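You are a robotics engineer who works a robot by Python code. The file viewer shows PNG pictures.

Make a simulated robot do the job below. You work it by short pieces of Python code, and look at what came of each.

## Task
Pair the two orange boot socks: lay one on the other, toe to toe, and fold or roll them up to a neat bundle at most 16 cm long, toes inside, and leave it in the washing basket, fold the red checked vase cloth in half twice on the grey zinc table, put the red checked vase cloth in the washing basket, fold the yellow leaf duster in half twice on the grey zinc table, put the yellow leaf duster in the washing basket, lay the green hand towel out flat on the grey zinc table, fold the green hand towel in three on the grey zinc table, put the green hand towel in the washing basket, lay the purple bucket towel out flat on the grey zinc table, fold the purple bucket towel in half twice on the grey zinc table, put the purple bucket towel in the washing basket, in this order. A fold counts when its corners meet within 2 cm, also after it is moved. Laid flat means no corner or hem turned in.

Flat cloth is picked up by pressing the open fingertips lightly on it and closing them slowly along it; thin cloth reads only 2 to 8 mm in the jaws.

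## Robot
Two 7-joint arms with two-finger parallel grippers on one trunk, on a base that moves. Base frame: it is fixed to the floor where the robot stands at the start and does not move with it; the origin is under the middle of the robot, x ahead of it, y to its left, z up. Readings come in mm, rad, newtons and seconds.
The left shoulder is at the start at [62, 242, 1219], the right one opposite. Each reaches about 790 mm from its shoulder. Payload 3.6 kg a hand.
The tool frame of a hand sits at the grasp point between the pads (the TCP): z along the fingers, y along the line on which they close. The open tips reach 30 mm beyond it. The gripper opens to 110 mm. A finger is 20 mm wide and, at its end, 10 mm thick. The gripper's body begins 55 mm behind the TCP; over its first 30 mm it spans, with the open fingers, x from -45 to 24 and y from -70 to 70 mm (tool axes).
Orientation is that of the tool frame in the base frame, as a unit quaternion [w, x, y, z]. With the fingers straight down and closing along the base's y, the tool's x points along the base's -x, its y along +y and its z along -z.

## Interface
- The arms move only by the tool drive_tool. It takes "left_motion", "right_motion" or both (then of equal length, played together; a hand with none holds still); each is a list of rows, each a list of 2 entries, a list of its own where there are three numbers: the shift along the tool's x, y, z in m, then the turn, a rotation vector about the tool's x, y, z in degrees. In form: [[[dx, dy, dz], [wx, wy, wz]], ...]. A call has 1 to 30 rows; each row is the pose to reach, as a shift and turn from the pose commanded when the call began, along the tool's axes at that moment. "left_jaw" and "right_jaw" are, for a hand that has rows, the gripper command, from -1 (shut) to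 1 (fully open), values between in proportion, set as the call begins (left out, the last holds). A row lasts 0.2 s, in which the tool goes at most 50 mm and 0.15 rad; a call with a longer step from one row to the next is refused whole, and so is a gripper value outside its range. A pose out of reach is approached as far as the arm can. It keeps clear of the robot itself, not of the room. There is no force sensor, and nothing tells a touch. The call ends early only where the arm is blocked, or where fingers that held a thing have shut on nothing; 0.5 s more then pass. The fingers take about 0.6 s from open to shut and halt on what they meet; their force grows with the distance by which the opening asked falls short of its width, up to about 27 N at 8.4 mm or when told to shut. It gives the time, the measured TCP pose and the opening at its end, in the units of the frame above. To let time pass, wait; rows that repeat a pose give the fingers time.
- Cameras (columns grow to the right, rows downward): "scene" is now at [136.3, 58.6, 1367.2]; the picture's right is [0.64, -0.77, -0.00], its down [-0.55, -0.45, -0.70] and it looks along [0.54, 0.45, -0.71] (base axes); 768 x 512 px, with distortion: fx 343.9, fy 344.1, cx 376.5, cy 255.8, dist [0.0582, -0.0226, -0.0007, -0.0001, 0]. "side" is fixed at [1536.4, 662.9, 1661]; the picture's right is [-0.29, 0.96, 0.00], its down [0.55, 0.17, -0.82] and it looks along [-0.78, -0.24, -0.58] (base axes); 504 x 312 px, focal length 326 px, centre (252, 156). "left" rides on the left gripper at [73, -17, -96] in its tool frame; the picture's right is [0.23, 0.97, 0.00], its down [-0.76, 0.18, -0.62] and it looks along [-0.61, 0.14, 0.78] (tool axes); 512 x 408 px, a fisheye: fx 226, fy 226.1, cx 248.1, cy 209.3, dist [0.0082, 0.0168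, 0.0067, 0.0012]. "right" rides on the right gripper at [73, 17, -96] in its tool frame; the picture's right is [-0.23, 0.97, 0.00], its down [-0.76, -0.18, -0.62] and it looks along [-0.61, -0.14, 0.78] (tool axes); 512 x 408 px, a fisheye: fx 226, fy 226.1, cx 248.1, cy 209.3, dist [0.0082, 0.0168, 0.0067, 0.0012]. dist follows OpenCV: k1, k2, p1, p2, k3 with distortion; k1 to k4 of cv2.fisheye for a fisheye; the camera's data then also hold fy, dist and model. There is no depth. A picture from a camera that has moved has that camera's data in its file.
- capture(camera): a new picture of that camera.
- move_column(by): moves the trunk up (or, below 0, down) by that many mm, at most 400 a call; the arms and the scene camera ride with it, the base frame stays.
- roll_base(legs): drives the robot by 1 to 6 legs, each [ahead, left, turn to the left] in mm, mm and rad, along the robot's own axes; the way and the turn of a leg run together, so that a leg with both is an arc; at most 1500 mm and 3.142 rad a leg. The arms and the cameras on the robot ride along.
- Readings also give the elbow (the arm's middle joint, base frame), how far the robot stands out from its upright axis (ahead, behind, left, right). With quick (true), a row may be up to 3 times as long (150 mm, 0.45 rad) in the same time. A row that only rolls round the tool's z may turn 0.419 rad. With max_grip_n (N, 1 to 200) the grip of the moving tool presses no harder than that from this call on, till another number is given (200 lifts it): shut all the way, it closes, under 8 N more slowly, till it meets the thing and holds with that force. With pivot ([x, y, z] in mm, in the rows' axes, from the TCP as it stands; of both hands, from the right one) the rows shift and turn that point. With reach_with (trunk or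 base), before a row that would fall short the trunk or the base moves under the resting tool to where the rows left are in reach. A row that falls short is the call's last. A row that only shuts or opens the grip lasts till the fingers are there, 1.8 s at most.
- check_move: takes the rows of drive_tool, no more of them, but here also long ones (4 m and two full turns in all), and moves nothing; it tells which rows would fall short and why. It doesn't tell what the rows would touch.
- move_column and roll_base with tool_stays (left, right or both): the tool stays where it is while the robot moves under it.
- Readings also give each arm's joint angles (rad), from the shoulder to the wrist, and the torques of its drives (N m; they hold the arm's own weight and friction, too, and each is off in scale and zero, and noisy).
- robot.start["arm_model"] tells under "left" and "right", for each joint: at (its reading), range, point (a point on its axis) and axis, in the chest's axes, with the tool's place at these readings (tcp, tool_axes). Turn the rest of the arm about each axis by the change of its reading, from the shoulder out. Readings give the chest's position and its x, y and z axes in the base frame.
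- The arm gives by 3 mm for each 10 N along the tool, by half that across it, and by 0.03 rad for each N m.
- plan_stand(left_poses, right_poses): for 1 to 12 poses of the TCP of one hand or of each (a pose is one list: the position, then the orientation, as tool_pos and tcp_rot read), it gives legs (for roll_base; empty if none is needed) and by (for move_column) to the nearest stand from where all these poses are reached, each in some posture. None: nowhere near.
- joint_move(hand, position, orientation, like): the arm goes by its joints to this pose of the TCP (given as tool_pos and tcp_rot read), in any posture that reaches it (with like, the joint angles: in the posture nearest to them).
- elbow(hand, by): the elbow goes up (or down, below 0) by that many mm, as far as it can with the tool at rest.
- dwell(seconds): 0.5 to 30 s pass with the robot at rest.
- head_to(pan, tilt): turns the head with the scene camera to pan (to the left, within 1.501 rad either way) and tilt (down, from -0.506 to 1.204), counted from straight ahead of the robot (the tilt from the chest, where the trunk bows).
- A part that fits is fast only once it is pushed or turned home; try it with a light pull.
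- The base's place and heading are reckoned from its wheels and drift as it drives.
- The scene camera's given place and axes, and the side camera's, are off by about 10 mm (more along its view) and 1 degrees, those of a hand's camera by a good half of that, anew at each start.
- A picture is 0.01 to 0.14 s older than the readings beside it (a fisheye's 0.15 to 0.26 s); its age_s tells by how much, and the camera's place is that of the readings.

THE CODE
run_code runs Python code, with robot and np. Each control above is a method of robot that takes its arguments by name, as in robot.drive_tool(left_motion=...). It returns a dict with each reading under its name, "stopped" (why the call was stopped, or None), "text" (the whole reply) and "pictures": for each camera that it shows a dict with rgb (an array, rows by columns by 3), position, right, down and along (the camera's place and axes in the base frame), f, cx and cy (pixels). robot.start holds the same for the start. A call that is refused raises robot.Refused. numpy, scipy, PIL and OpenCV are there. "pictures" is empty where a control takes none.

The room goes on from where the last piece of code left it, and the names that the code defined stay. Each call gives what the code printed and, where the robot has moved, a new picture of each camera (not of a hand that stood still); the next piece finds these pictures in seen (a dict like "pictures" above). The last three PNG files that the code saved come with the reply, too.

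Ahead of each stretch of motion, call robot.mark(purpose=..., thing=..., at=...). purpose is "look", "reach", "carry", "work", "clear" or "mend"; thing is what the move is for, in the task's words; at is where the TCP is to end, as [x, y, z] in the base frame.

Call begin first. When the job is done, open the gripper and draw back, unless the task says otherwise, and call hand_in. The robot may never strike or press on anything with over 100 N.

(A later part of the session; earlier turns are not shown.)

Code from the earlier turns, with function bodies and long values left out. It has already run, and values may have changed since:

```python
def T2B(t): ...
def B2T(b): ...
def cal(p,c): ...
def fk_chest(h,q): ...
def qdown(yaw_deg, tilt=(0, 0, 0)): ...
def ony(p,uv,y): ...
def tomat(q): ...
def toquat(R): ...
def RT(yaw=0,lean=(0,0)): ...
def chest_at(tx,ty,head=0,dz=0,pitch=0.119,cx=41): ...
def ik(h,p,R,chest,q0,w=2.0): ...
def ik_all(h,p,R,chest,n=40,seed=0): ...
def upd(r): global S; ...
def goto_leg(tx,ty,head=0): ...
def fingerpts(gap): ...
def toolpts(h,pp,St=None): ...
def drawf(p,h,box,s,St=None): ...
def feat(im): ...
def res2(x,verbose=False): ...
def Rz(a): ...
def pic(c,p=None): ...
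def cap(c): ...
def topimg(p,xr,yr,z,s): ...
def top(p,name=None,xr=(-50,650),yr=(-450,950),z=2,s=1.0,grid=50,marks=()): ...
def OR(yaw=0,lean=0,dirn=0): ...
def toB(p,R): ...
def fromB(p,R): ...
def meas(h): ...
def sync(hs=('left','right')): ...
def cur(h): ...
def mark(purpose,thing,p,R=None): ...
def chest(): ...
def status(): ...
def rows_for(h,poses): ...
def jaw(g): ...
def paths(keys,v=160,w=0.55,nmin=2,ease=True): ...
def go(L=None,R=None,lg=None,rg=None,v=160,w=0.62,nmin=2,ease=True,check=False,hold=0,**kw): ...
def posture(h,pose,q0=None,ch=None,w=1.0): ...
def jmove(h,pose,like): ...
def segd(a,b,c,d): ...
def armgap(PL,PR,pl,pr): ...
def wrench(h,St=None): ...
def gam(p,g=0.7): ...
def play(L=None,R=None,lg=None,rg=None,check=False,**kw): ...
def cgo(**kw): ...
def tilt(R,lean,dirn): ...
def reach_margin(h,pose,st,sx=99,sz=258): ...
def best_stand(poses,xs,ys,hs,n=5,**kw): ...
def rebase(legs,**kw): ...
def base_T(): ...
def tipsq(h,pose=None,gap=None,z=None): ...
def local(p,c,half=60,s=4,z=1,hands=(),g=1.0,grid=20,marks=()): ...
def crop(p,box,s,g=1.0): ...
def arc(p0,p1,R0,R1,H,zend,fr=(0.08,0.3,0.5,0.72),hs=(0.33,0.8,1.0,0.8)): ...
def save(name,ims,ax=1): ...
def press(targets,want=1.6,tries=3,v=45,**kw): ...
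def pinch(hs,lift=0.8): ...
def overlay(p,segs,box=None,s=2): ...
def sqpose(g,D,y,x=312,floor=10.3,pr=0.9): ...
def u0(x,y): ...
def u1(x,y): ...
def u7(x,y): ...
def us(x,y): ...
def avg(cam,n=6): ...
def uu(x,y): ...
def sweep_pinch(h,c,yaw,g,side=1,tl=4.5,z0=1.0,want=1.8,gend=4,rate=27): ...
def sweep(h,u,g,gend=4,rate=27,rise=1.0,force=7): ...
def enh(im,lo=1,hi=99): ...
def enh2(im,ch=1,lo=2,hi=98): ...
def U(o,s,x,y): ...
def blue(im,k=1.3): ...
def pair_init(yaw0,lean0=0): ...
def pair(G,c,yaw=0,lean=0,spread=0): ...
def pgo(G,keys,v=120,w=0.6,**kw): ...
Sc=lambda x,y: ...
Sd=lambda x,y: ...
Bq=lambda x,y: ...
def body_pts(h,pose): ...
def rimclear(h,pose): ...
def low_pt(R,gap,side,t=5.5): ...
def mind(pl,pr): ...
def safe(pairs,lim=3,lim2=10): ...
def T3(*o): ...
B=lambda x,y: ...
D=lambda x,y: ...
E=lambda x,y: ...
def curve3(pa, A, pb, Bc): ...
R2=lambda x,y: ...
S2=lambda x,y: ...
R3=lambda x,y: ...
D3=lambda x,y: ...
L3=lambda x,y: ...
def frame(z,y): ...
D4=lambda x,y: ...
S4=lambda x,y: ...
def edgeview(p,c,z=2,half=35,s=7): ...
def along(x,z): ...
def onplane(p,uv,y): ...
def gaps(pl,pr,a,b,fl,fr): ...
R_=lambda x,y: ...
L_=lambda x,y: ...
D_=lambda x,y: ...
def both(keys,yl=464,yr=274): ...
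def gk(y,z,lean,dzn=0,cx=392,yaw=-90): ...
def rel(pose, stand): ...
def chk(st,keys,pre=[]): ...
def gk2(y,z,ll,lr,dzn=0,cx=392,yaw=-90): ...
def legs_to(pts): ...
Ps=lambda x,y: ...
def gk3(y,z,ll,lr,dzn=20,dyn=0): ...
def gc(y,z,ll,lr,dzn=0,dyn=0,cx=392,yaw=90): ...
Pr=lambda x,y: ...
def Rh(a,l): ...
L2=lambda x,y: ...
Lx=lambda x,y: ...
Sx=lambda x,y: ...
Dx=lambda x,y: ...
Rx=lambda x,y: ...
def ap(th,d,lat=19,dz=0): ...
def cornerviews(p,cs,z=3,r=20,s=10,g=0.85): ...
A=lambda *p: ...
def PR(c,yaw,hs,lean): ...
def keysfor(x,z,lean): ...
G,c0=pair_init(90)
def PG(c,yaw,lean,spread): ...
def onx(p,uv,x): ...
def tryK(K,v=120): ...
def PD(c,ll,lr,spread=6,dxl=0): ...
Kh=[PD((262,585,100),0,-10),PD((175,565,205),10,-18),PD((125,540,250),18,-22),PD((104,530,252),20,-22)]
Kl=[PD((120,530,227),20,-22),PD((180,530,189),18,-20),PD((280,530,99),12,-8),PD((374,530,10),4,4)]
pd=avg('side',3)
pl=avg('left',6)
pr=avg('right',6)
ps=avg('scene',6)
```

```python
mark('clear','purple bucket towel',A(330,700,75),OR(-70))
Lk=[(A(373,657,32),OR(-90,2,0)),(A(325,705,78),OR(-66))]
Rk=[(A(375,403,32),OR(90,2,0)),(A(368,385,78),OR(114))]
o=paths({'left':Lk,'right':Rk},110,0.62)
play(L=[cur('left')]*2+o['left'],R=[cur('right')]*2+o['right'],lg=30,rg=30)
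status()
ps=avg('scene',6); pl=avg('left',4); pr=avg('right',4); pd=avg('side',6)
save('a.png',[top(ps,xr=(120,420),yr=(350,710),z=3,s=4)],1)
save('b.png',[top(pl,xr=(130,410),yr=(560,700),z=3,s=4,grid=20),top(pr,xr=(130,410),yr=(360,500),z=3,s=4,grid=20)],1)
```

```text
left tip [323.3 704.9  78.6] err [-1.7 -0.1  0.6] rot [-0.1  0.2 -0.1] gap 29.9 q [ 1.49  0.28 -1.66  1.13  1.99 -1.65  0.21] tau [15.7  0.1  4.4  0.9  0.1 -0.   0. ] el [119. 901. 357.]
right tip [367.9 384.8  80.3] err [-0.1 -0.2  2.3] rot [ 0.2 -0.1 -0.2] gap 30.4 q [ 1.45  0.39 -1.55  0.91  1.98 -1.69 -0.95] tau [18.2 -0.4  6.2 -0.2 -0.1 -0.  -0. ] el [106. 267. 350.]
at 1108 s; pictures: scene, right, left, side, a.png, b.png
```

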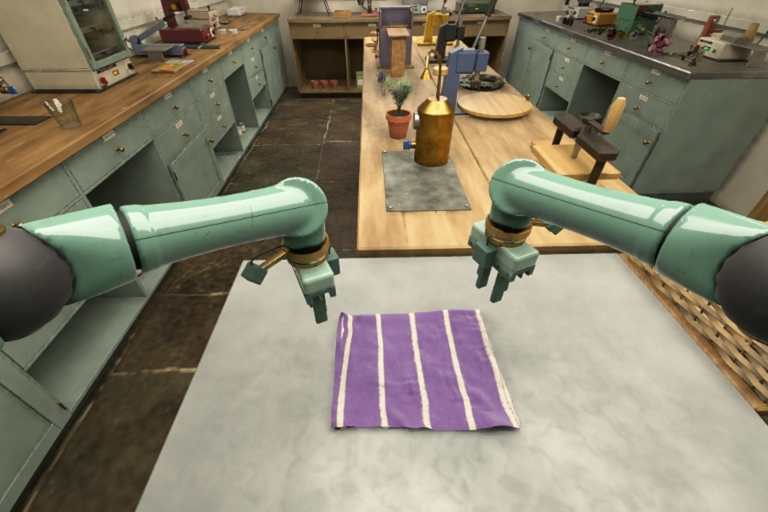

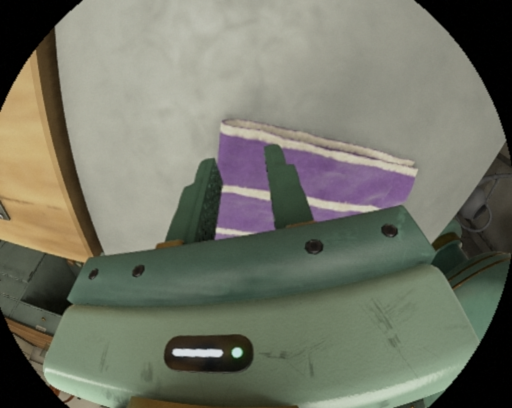

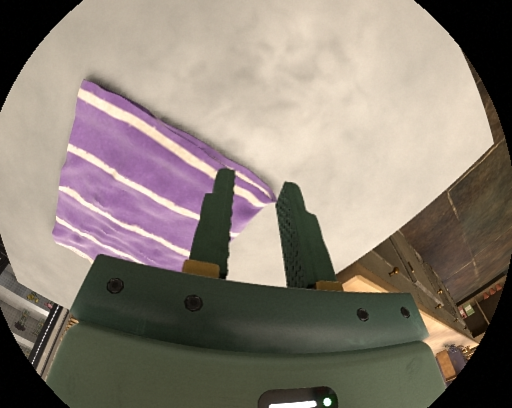

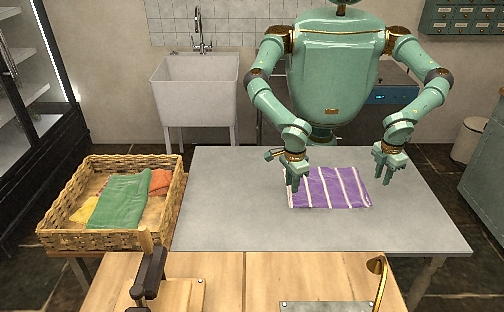

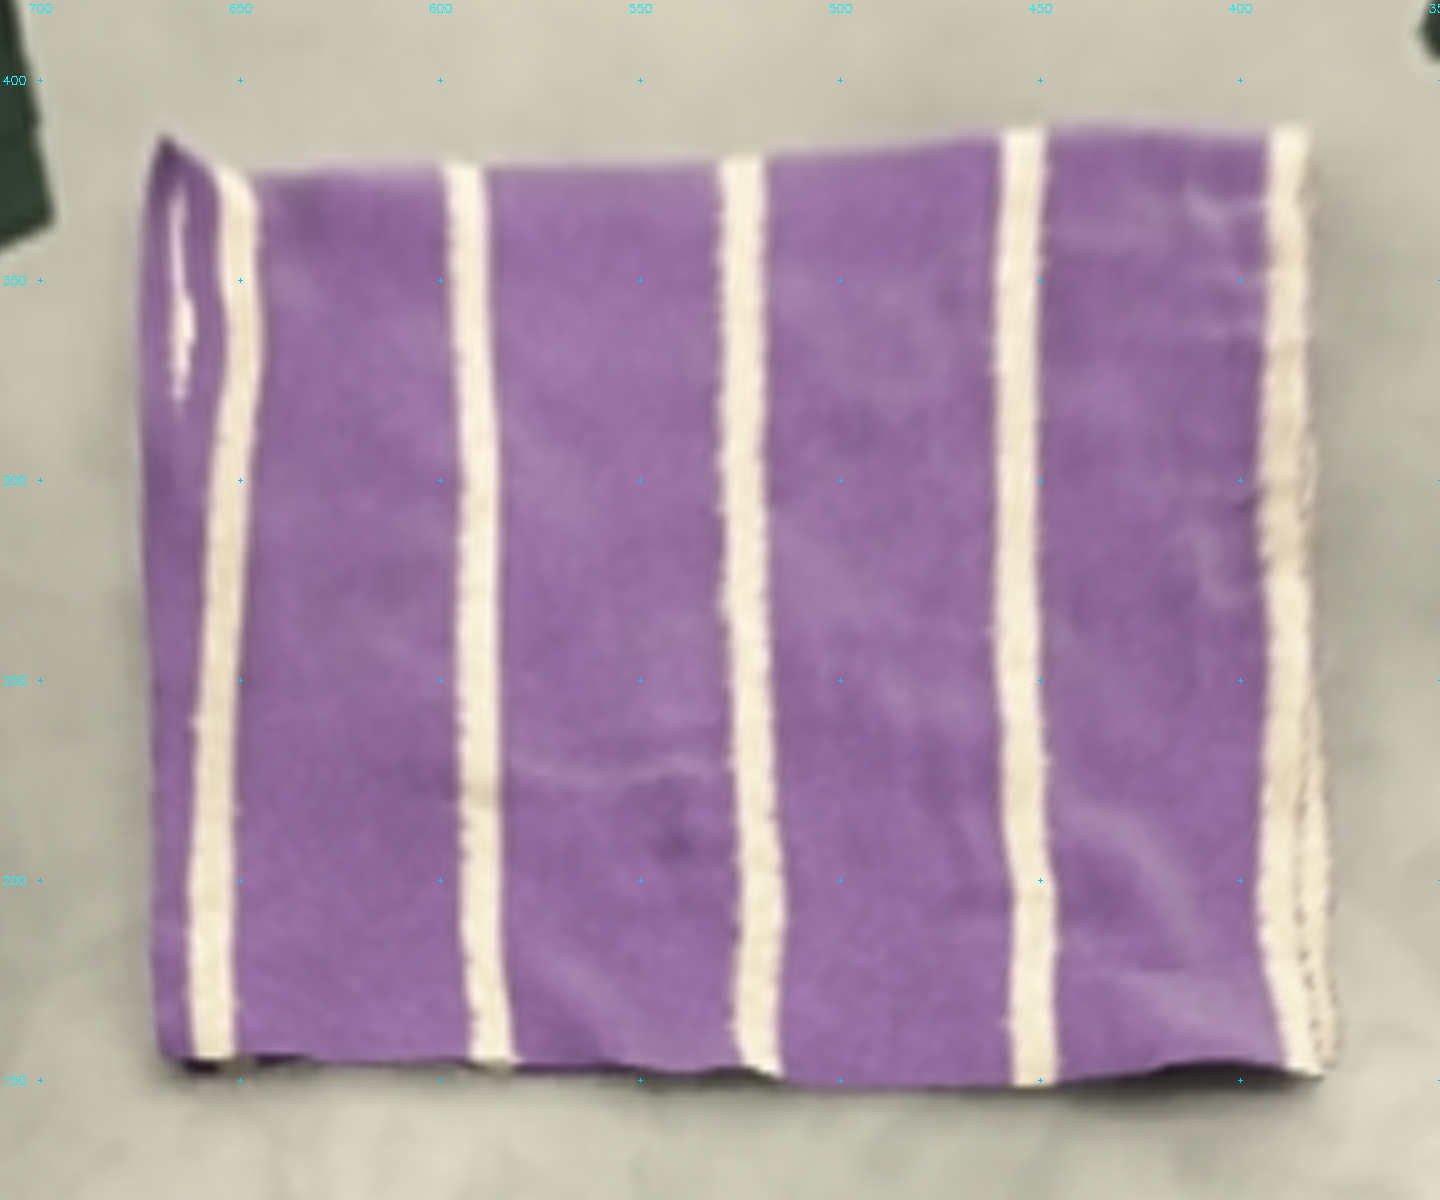

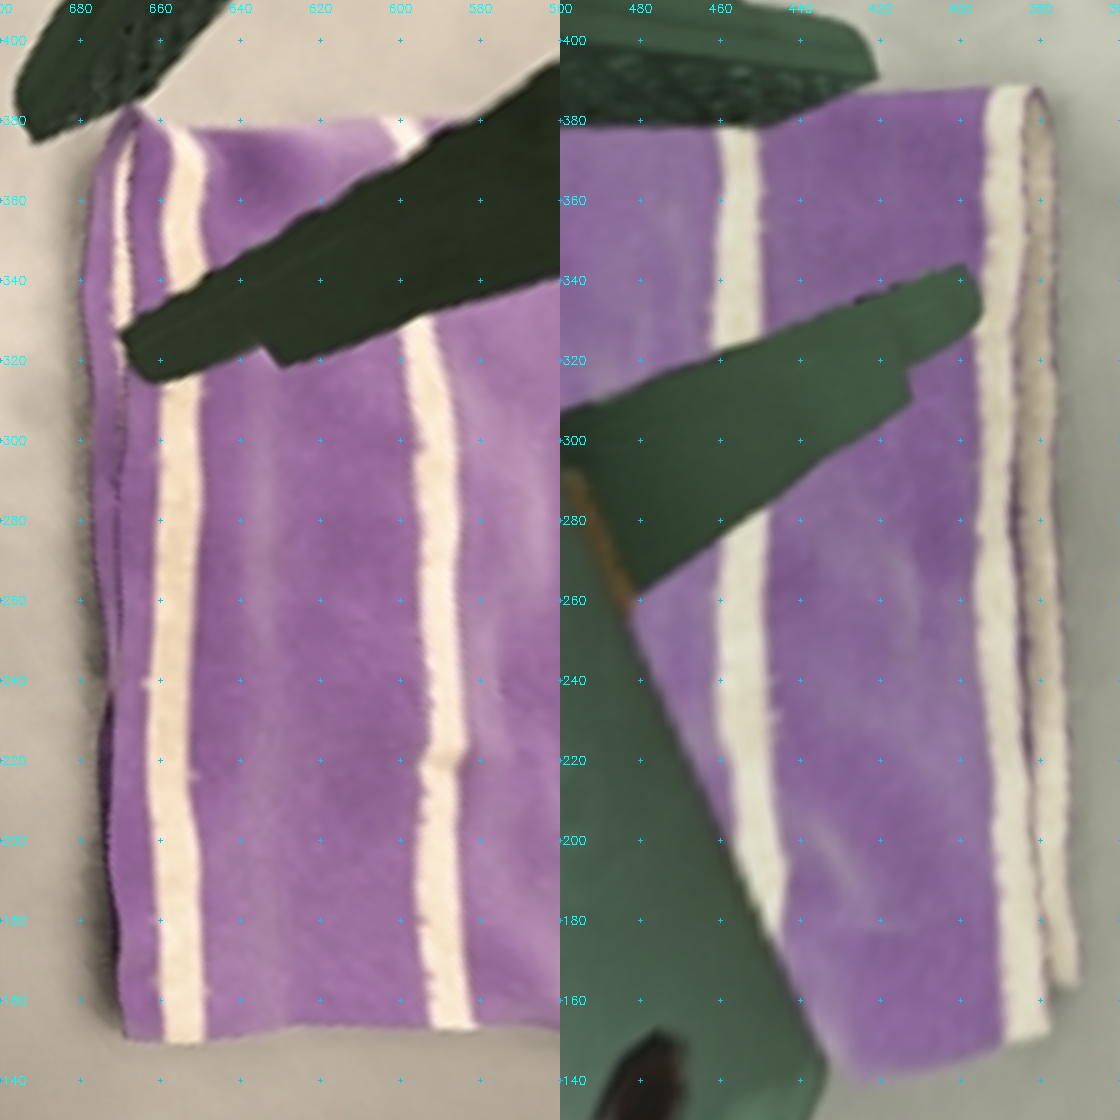

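```python
Lk=[(A(240,630,75),OR(-32)),(A(186,535,35),OR(-3)),(A(183,520,14),OR(1.2))]
Rk=[(A(360,440,75),OR(146)),(A(353,512,35),OR(176)),(A(352,523.5,14),OR(181.2))]
print([round(mind(a,b)) for a,b in zip(Lk,Rk)])
mark('reach','purple bucket towel',A(183,520,3),OR(1.2))
cgo(L=Lk,R=Rk,v=160,w=0.66,lg=44,rg=44)
status()
pl=avg('left',4); pr=avg('right',4)
save('a.png',[top(pl,xr=(130,250),yr=(360,690),z=5,s=4.5,grid=20,marks=[(183,520)]),top(pr,xr=(290,410),yr=(360,690),z=6,s=4.5,grid=20,marks=[(352,523.5)])],0)
```

```text
[114, 77, 79]
left tip [180.1 519.3  14.7] err [-2.9 -0.7  0.7] rot [ 0.2  0.6 -0. ] gap 43.9 q [ 1.48 -0.12 -1.94  1.26  1.92 -1.41  1.85] tau [13.8 -0.3  3.8  1.2 -0.1  0.2  0.2] el [115. 778. 346.]
right tip [351.3 523.2  16. ] err [-0.7 -0.3  2. ] rot [-0.3 -0.2 -0.1] gap 44.2 q [ 1.32  0.02 -1.5   0.65  1.79 -1.6  -2.04] tau [17.6 -1.4  4.4  1.1 -0.2  0.2  0. ] el [109. 381. 309.]
at 1110 s; pictures: scene, right, left, side, a.png
```

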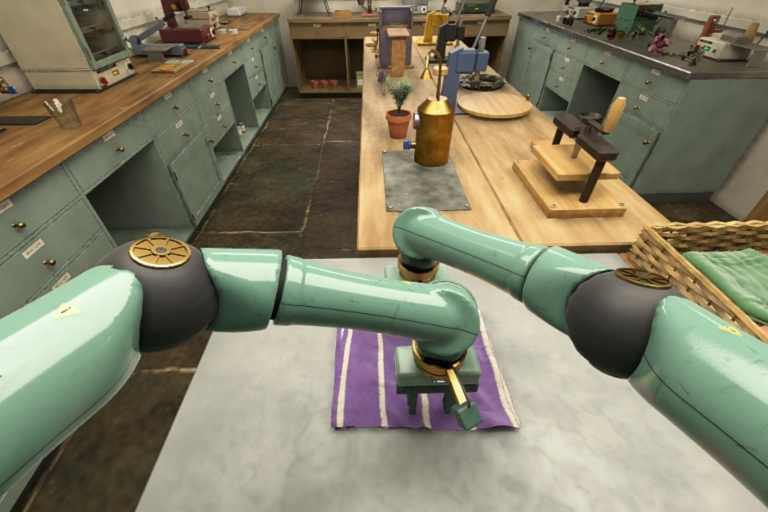

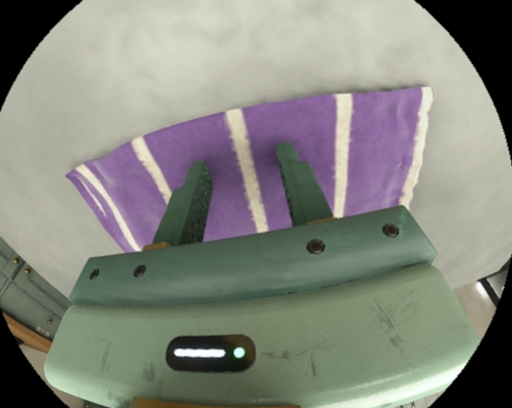

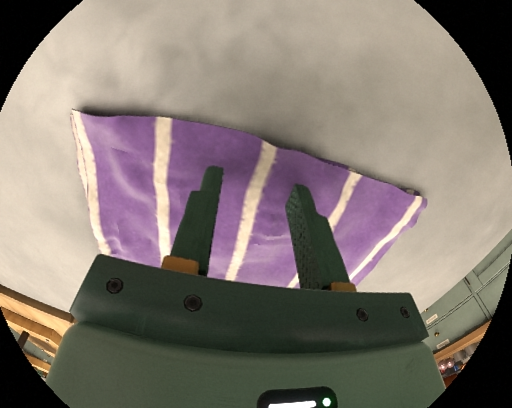

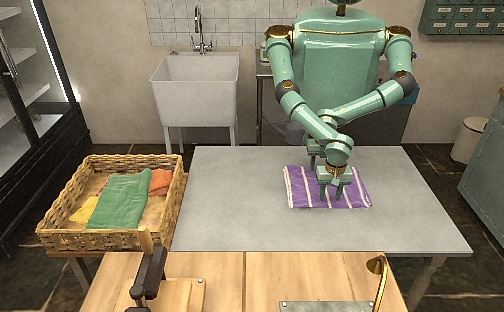

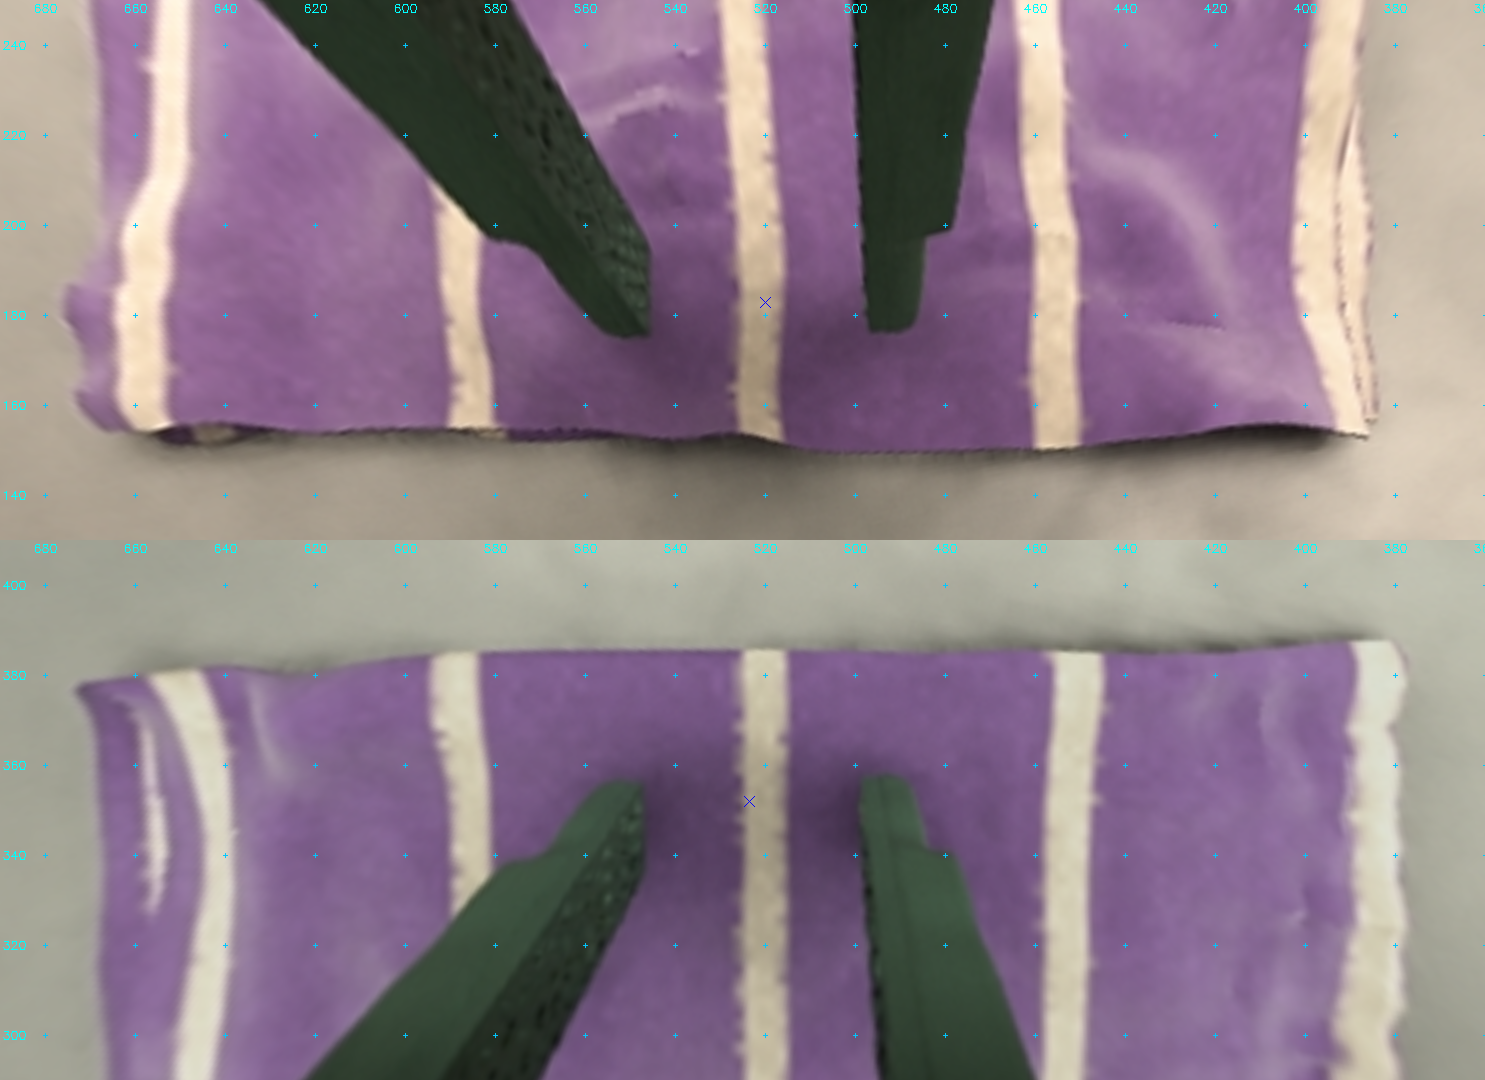

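```python
press({'left':([182,520.5],2.2,OR(1.0)),'right':([353,519.5],2.2,OR(181))},want=1.8)
P1=dict(l=avg('left',3),r=avg('right',3),s=avg('scene',3))
pinch(['left','right'],lift=0.8)
status()
P2=dict(l=avg('left',4),r=avg('right',4),s=avg('scene',4))
save('a.png',[top(P1['s'],xr=(120,420),yr=(350,700),z=3,s=2.3),top(P2['s'],xr=(120,420),yr=(350,700),z=3,s=2.3)],1)
save('b.png',[crop(P2['l'],(190,110,340,270),5,0.7),crop(P2['r'],(170,90,320,250),5,0.7)],1)
```

```text
z {'left': 2.2, 'right': 2.2} give {'left': 1.8, 'right': 2.1}
gaps {'left': 3.4, 'right': 6.8} {'left': 3.1, 'right': 2.3}
left tip [182.  521.3   4.4] err [-0.   0.8  1.4] rot [-0.  -0.3  0.2] gap 3.1 q [ 1.46 -0.11 -1.95  1.25  1.87 -1.38  1.84] tau [12.4 -0.9  3.6  1.1  0.2  0.1  0.1] el [114. 779. 339.]
right tip [353.9 519.6   5.3] err [0.9 0.1 2.3] rot [ 0.1 -0.2  0.1] gap 2.3 q [ 1.3  -0.   -1.49  0.57  1.77 -1.57 -2.1 ] tau [15.3 -0.4  3.6  0.7 -0.4  0.1 -0.1] el [107. 388. 304.]
at 1115 s; pictures: scene, right, left, side, a.png, b.png
```

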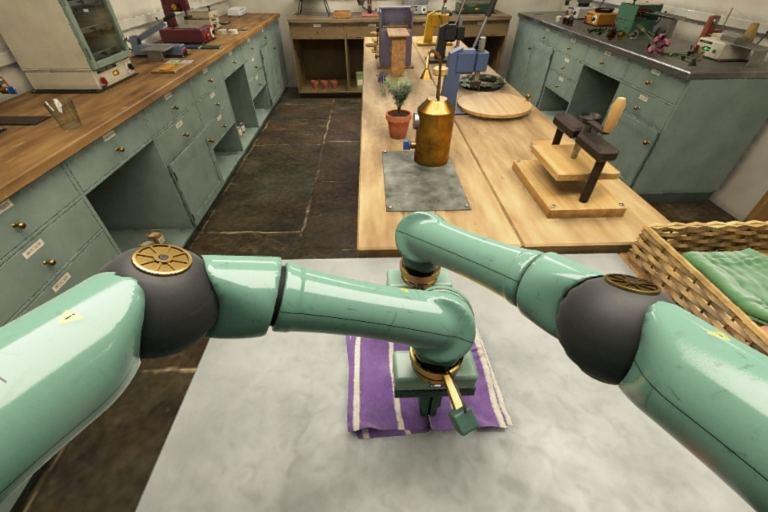

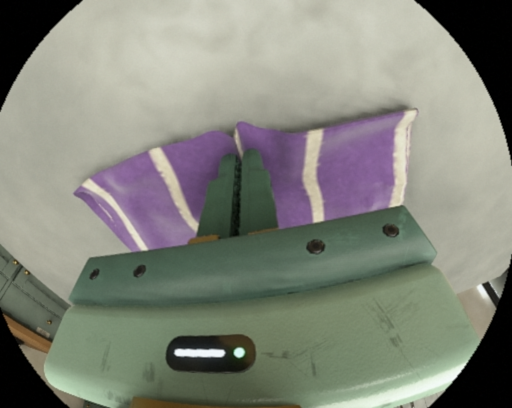

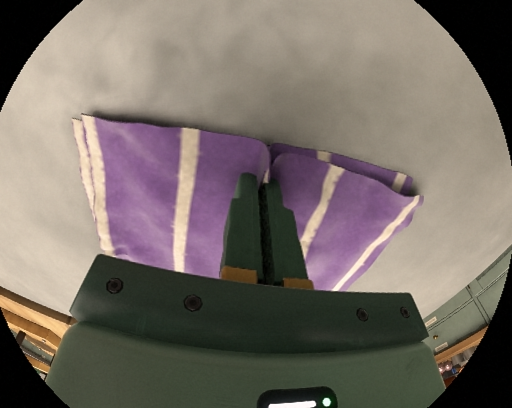

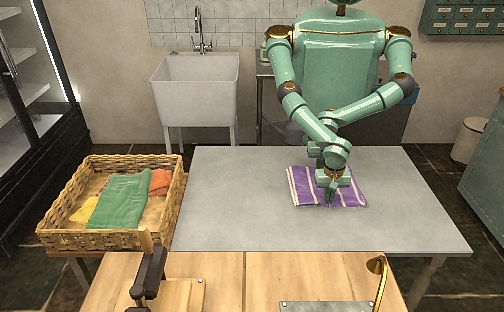

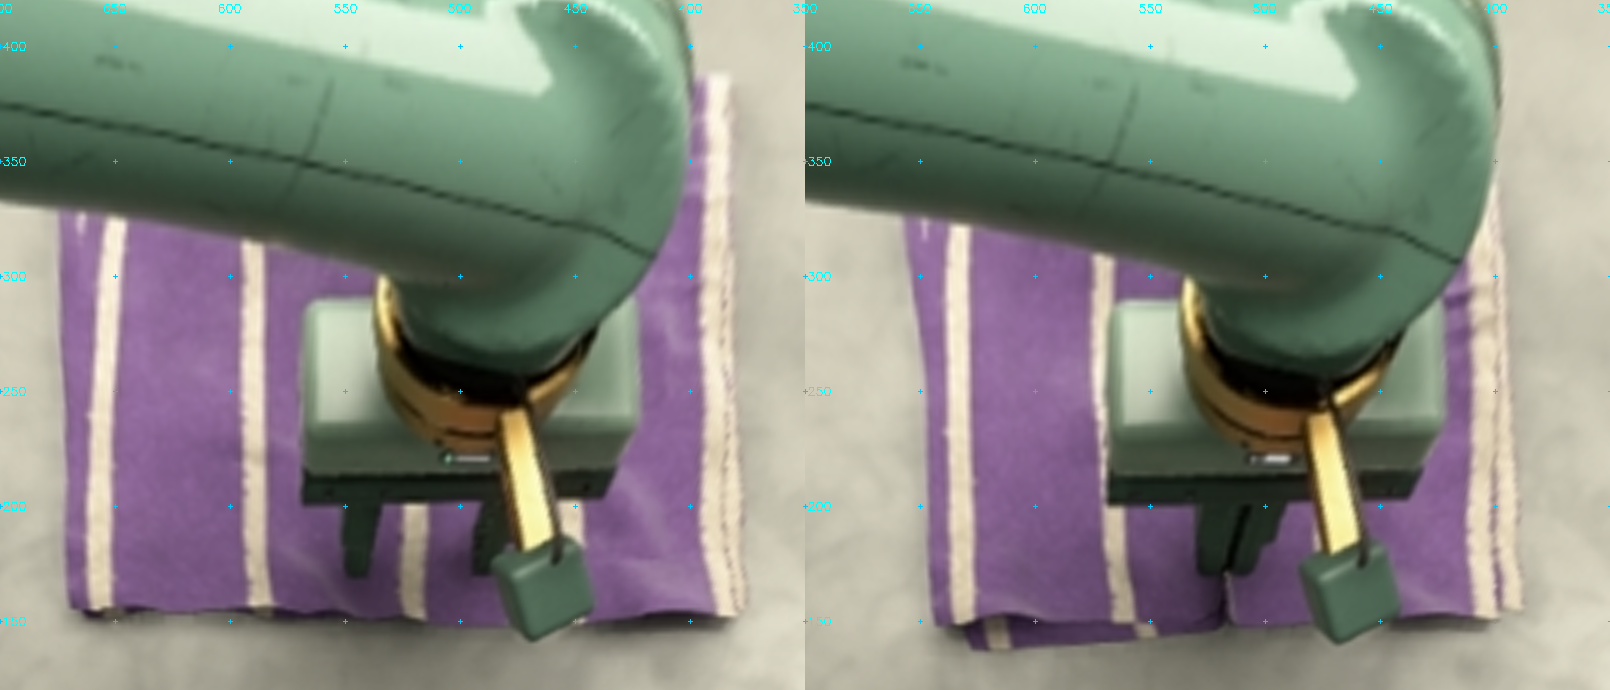

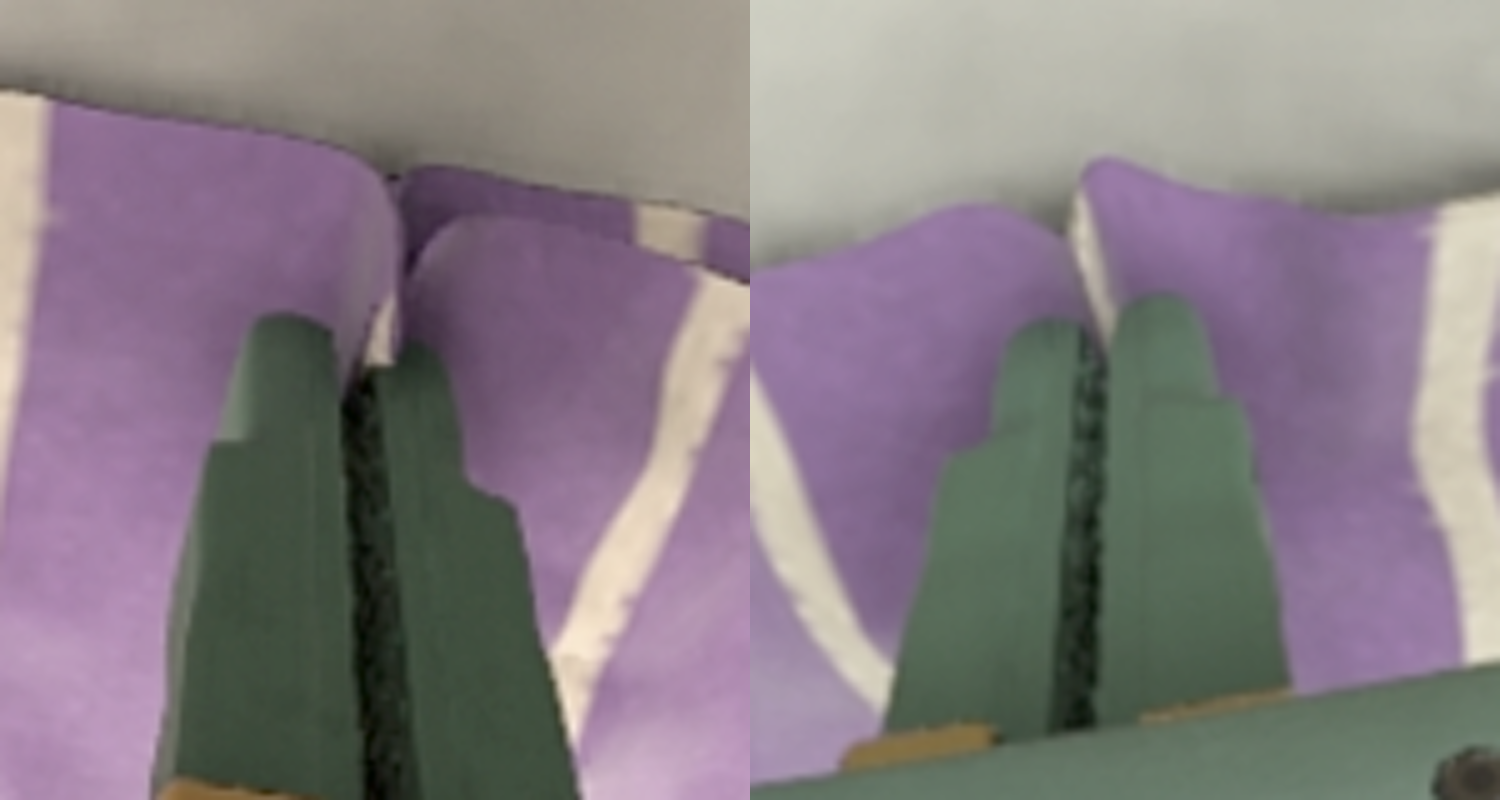

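```python
G,c0=pair_init(90); print(G['d'],c0)
G['d'][2]=0
keys=[((c0[0],c0[1],6.5),88,0,0),((248,522,6.5),62,0,0),((195,526,6.5),24,0,0),((132,530,6.5),0,0,0)]
mark('mend','purple bucket towel',pair(G,*keys[-1])[0][0])
pgo(G,keys,v=75,w=0.45)
status()
ps=avg('scene',4); pl=avg('left',4); pr=avg('right',4)
save('a.png',[top(pl,xr=(-40,300),yr=(560,690),z=3,s=3.2,grid=20),top(ps,xr=(-40,300),yr=(390,680),z=3,s=3.2,grid=20),top(pr,xr=(-40,300),yr=(380,490),z=3,s=3.2,grid=20)],1)
```

```text
[ 0.5 85.5  0. ] [267.5 520.    3. ]
left tip [133.1 615.9   6.1] err [ 0.6  0.4 -0.4] rot [-0.4 -0.3  0.2] gap 3.1 q [ 1.43  0.23 -1.92  1.75  1.68 -1.45  0.48] tau [12.9 -0.6  4.3  2.2  0.   0.  -0. ] el [115. 888. 331.]
right tip [131.6 444.    6.5] err [ 0.1 -0.5  0. ] rot [0.3 0.1 0.5] gap 2.1 q [ 1.31  0.7  -1.79  1.99  1.59 -1.53  0.23] tau [11.9  0.8  6.7  1.4 -0.1  0.  -0. ] el [ 53. 179. 318.]
at 1120 s; pictures: scene, right, left, side, a.png
```

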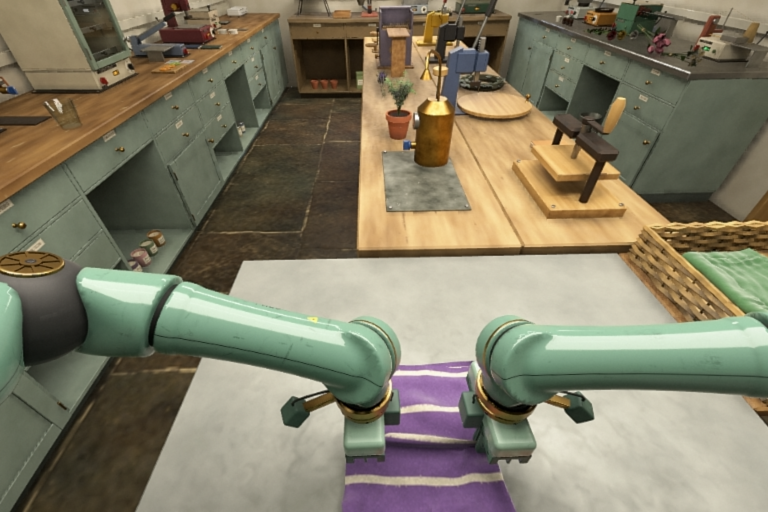

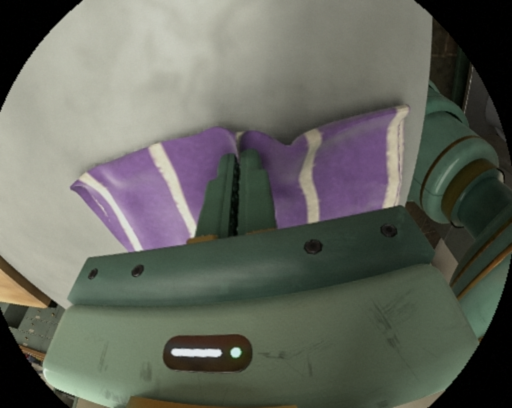

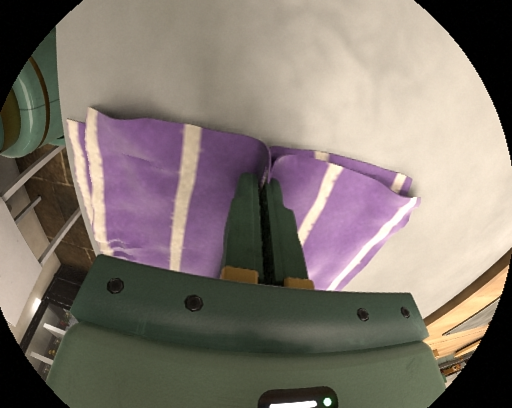

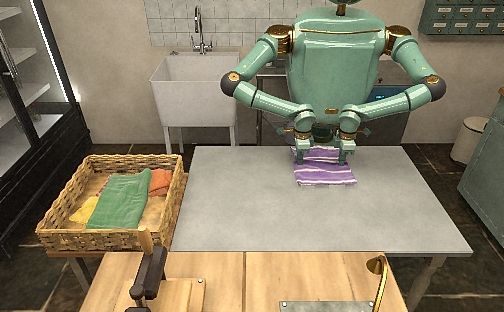

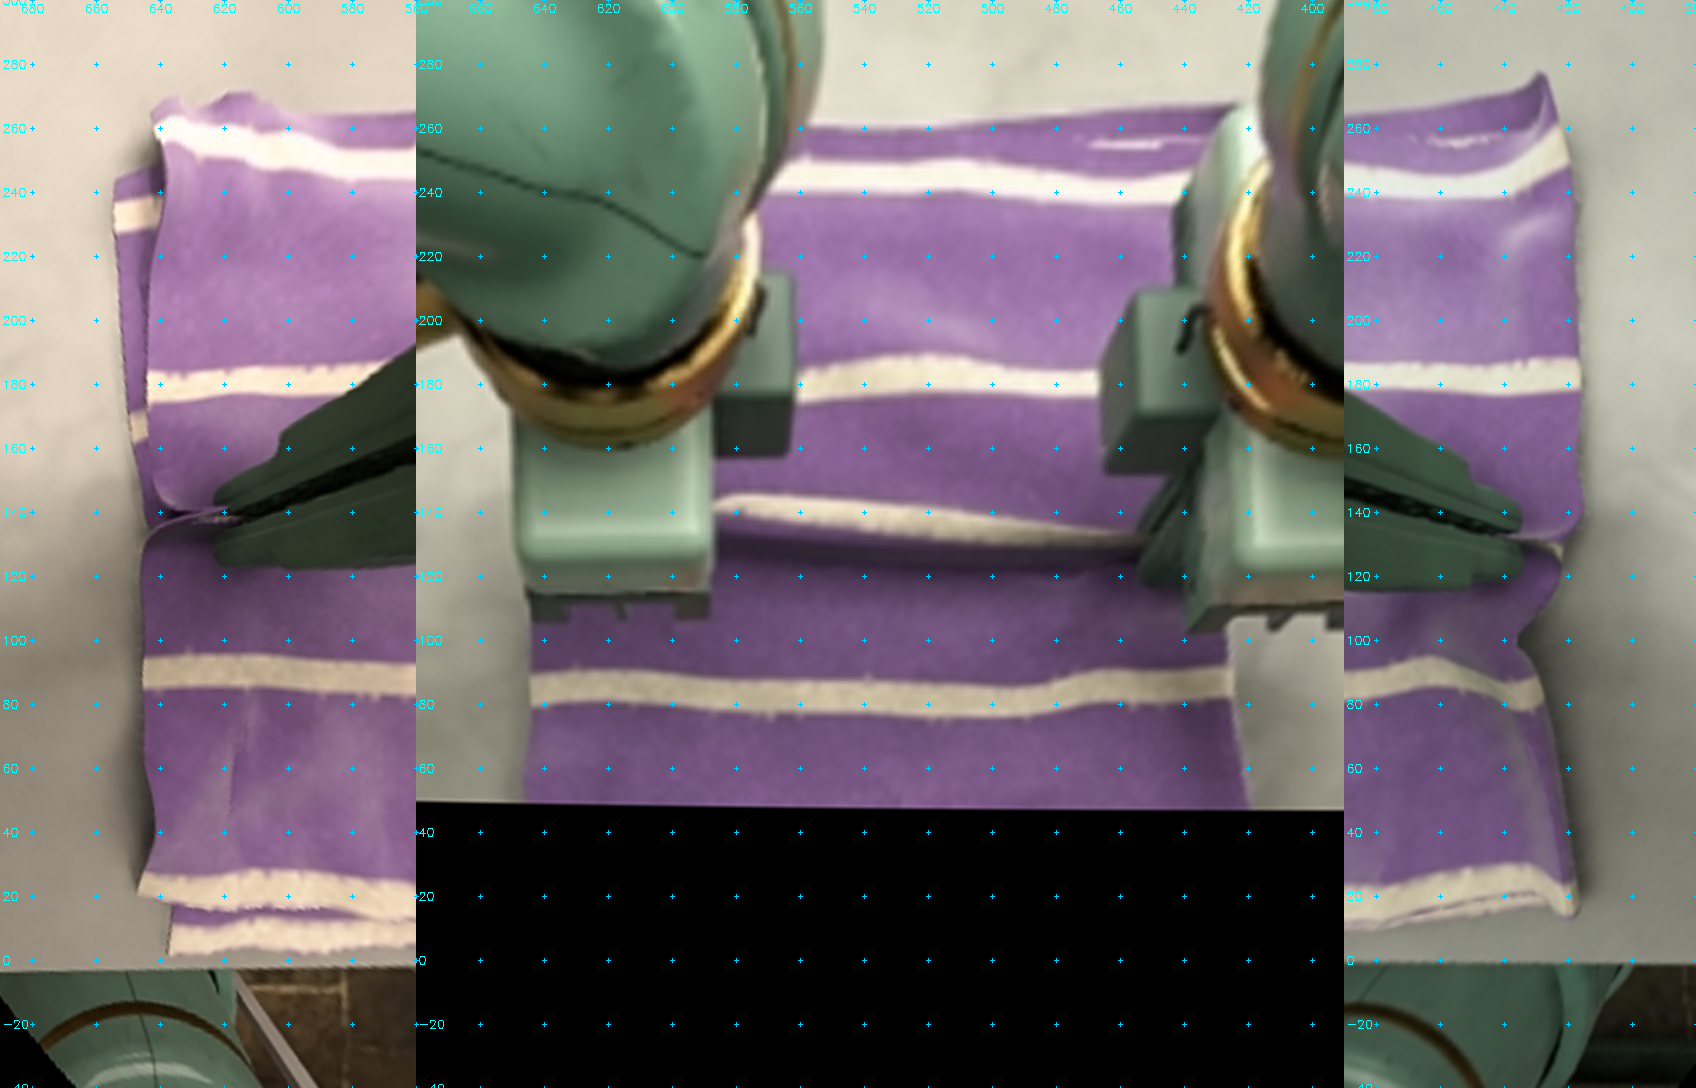

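```python
RL=OR(-94.5); RR=OR(85.5)
go(L=[(A(128,615,6.5),RL)],R=[(A(114,444.5,6.5),RR)],v=50)
press({'left':([128,615],2.5,RL),'right':([114,444.5],2.5,RR)},want=1.4,v=30)
play(L=[cur('left')]*2,R=[cur('right')]*2,lg=50,rg=44)
status()
ps=avg('scene',4); pl=avg('left',4); pr=avg('right',4)
save('a.png',[top(pl,xr=(-50,310),yr=(560,690),z=3,s=3.2,grid=20),top(ps,xr=(-50,310),yr=(390,680),z=3,s=3.2,grid=20),top(pr,xr=(-50,310),yr=(380,490),z=3,s=3.2,grid=20)],1)
```

```text
z {'left': 2.5, 'right': 2.5} give {'left': 1.7, 'right': 0.5}
z {'left': 2.5, 'right': 1.1} give {'left': 1.8, 'right': 1.3}
left tip [128.  615.4   3.1] err [-0.   0.4  0.6] rot [ 0.2 -0.3 -0.1] gap 49.4 q [ 1.42  0.22 -1.92  1.75  1.67 -1.46  0.4 ] tau [11.4 -0.3  3.4  2.2 -0.   0.   0. ] el [115. 885. 329.]
right tip [114.1 444.3   1.9] err [ 0.1 -0.2  0.8] rot [-0.1  0.1  0.1] gap 43.7 q [ 1.29  0.7  -1.81  2.04  1.55 -1.54  0.39] tau [10.6  0.5  5.9  2.  -0.2  0.   0. ] el [ 50. 178. 314.]
at 1123 s; pictures: scene, right, left, side, a.png
```

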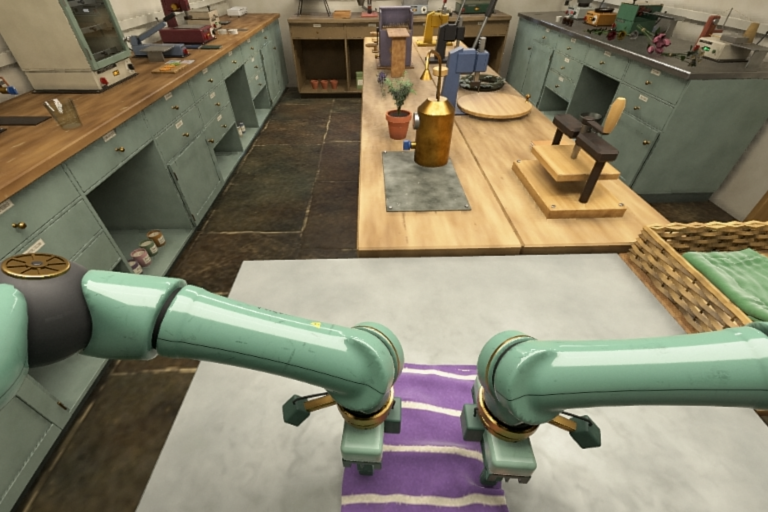

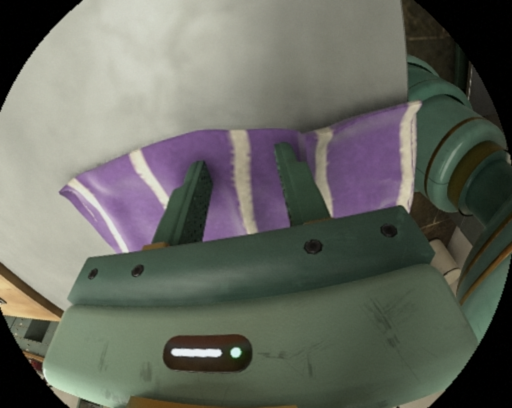

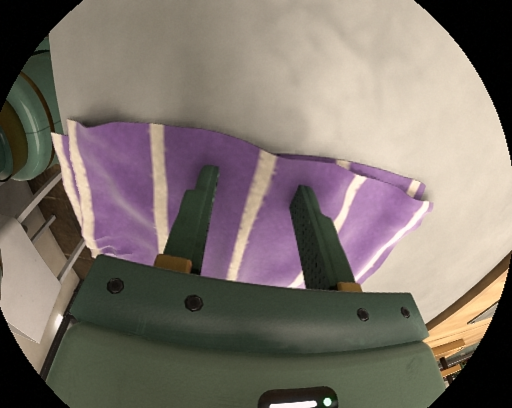

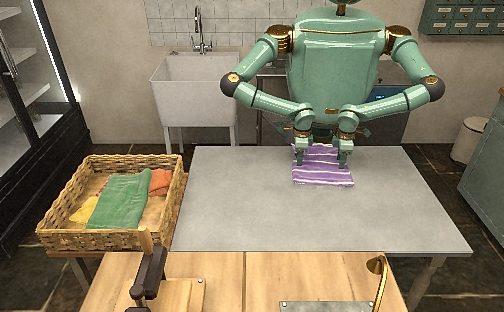

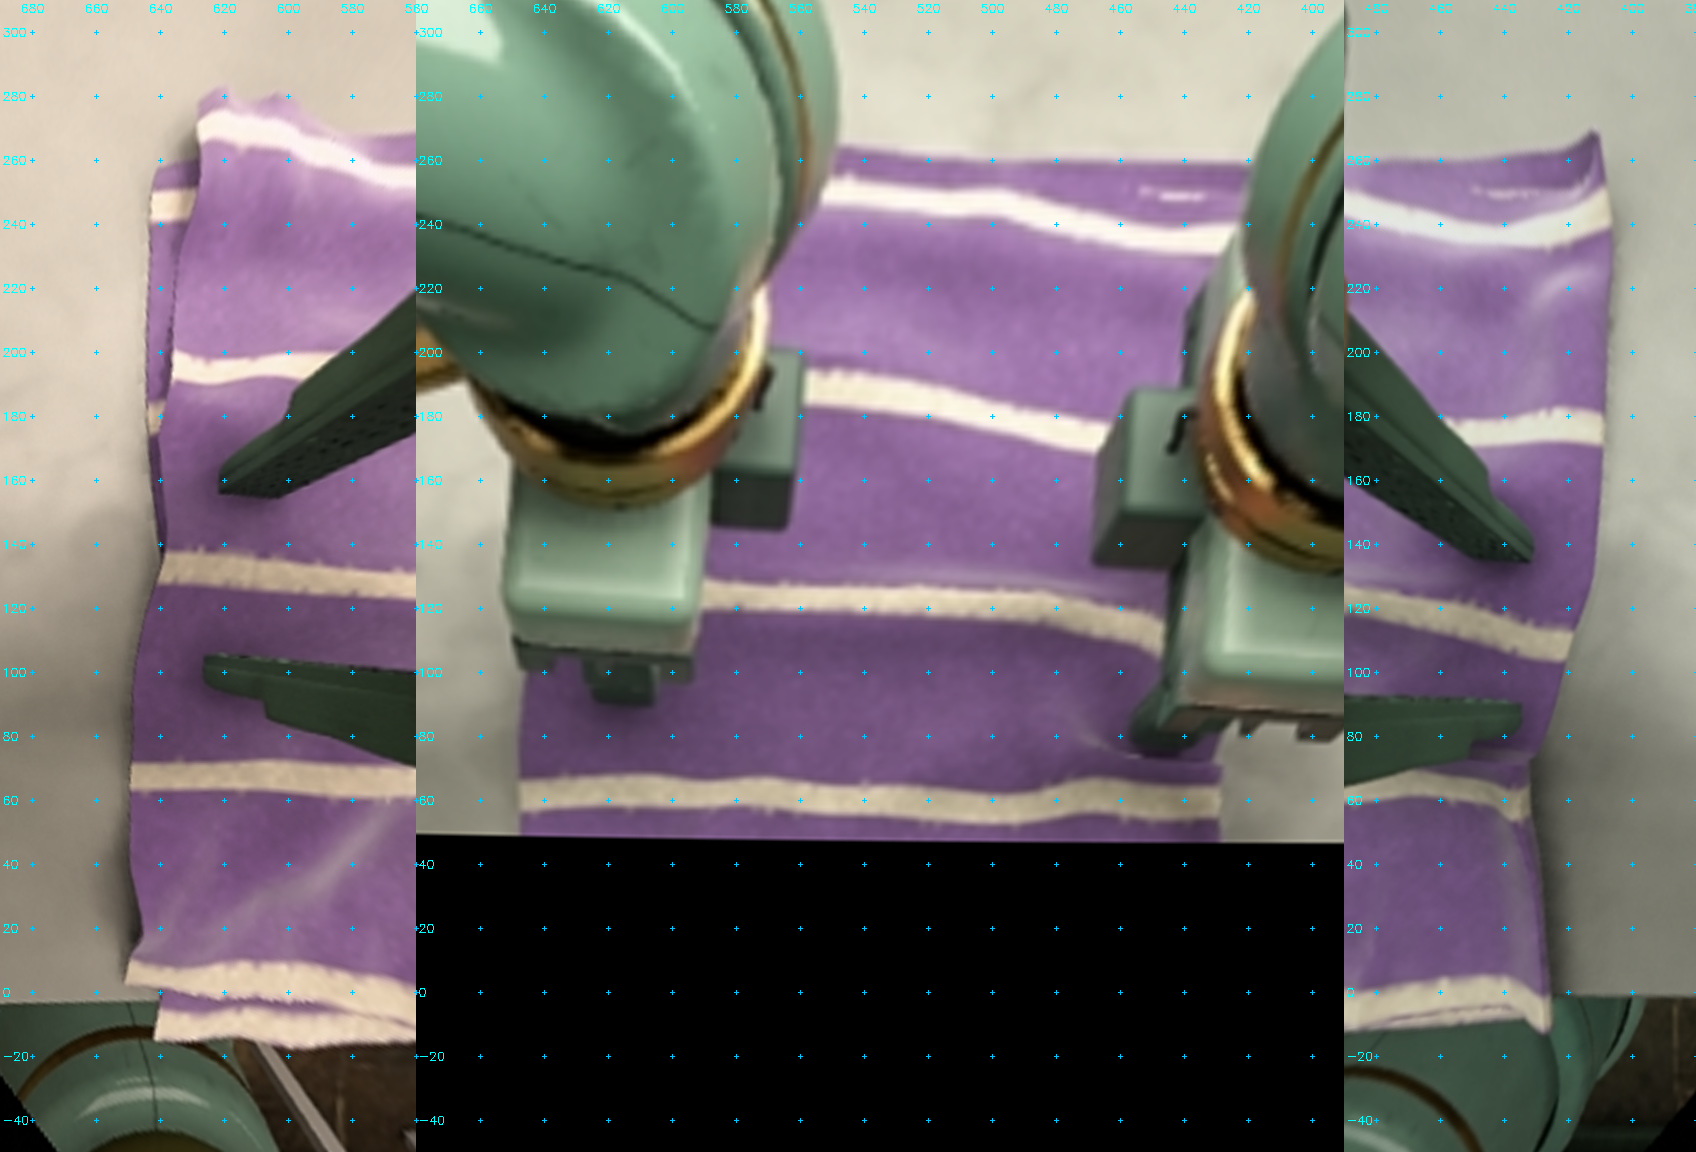

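```python
Lk=[(A(127,616,28),OR(-94)),(A(75,640,38),OR(-92,-6,0)),(A(27,653,16),OR(-90,-8,0))]
Rk=[(A(115,445,30),OR(87)),(A(200,545,55),OR(120)),(A(243,640,18),OR(150))]
print([round(mind(a,b)) for a,b in zip(Lk,Rk)])
print(go(L=Lk,R=Rk,v=140,check=True))
```

```text
[80, 22, 65]
every row is in reach
at 1123 s; pictures: scene, side
```

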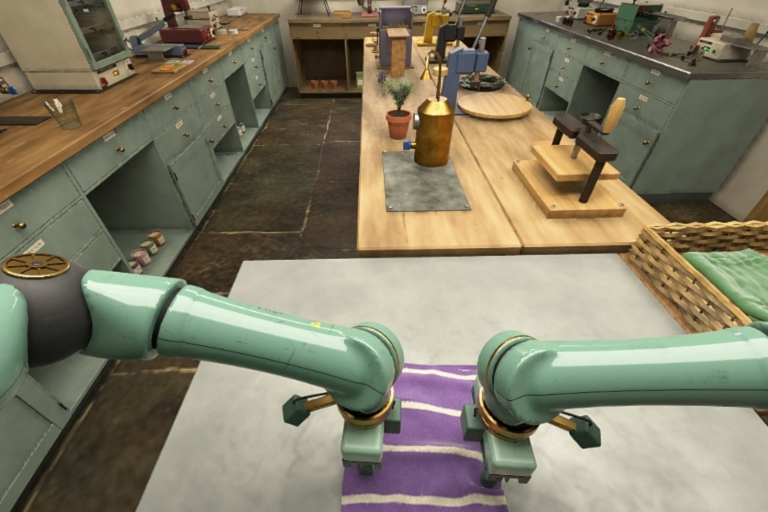

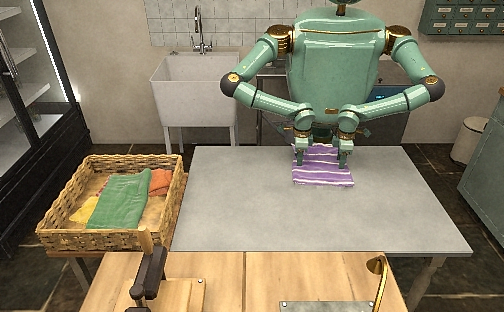

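```python
mark('mend','purple bucket towel',A(27,653,3),OR(-90))
go(L=[(A(126,617,24),OR(-94))],R=[(A(116,446,24),OR(86))],v=110,ease=False)
Lk=[(A(58,650,36),OR(-91,-3,0)),(A(27,654,16),OR(-90,-3,0))]
Rk=[(A(222,525,55),OR(120)),(A(243,640,19),OR(150))]
print([round(mind(a,b)) for a,b in zip(Lk,Rk)])
cgo(L=Lk,R=Rk,v=140,lg=0,rg=0)
status()
pl=avg('left',5); pr=avg('right',5)
save('a.png',[top(pl,xr=(-40,130),yr=(590,700),z=3,s=6,grid=10),top(pr,xr=(150,320),yr=(590,700),z=2,s=6,grid=10)],1)
```

```text
[71, 75]
left tip [ 26.1 654.2  15.4] err [-0.9  0.2 -0.6] rot [ 0.2 -0.3  0.2] gap 0.0 q [ 1.44  0.32 -2.02  2.14  1.58 -1.48  0.79] tau [10.2  0.6  3.6  4.1 -0.   0.1  0. ] el [110. 915. 335.]
right tip [243.2 640.2  18.5] err [ 0.2  0.2 -0.5] rot [-0.3  0.1  0. ] gap 0.0 q [ 1.3  -0.03 -1.62  1.1   1.77 -1.66 -0.96] tau [15.2 -2.4  6.3  1.3 -0.2  0.1  0. ] el [105. 395. 302.]
at 1127 s; pictures: scene, right, left, side, a.png
```

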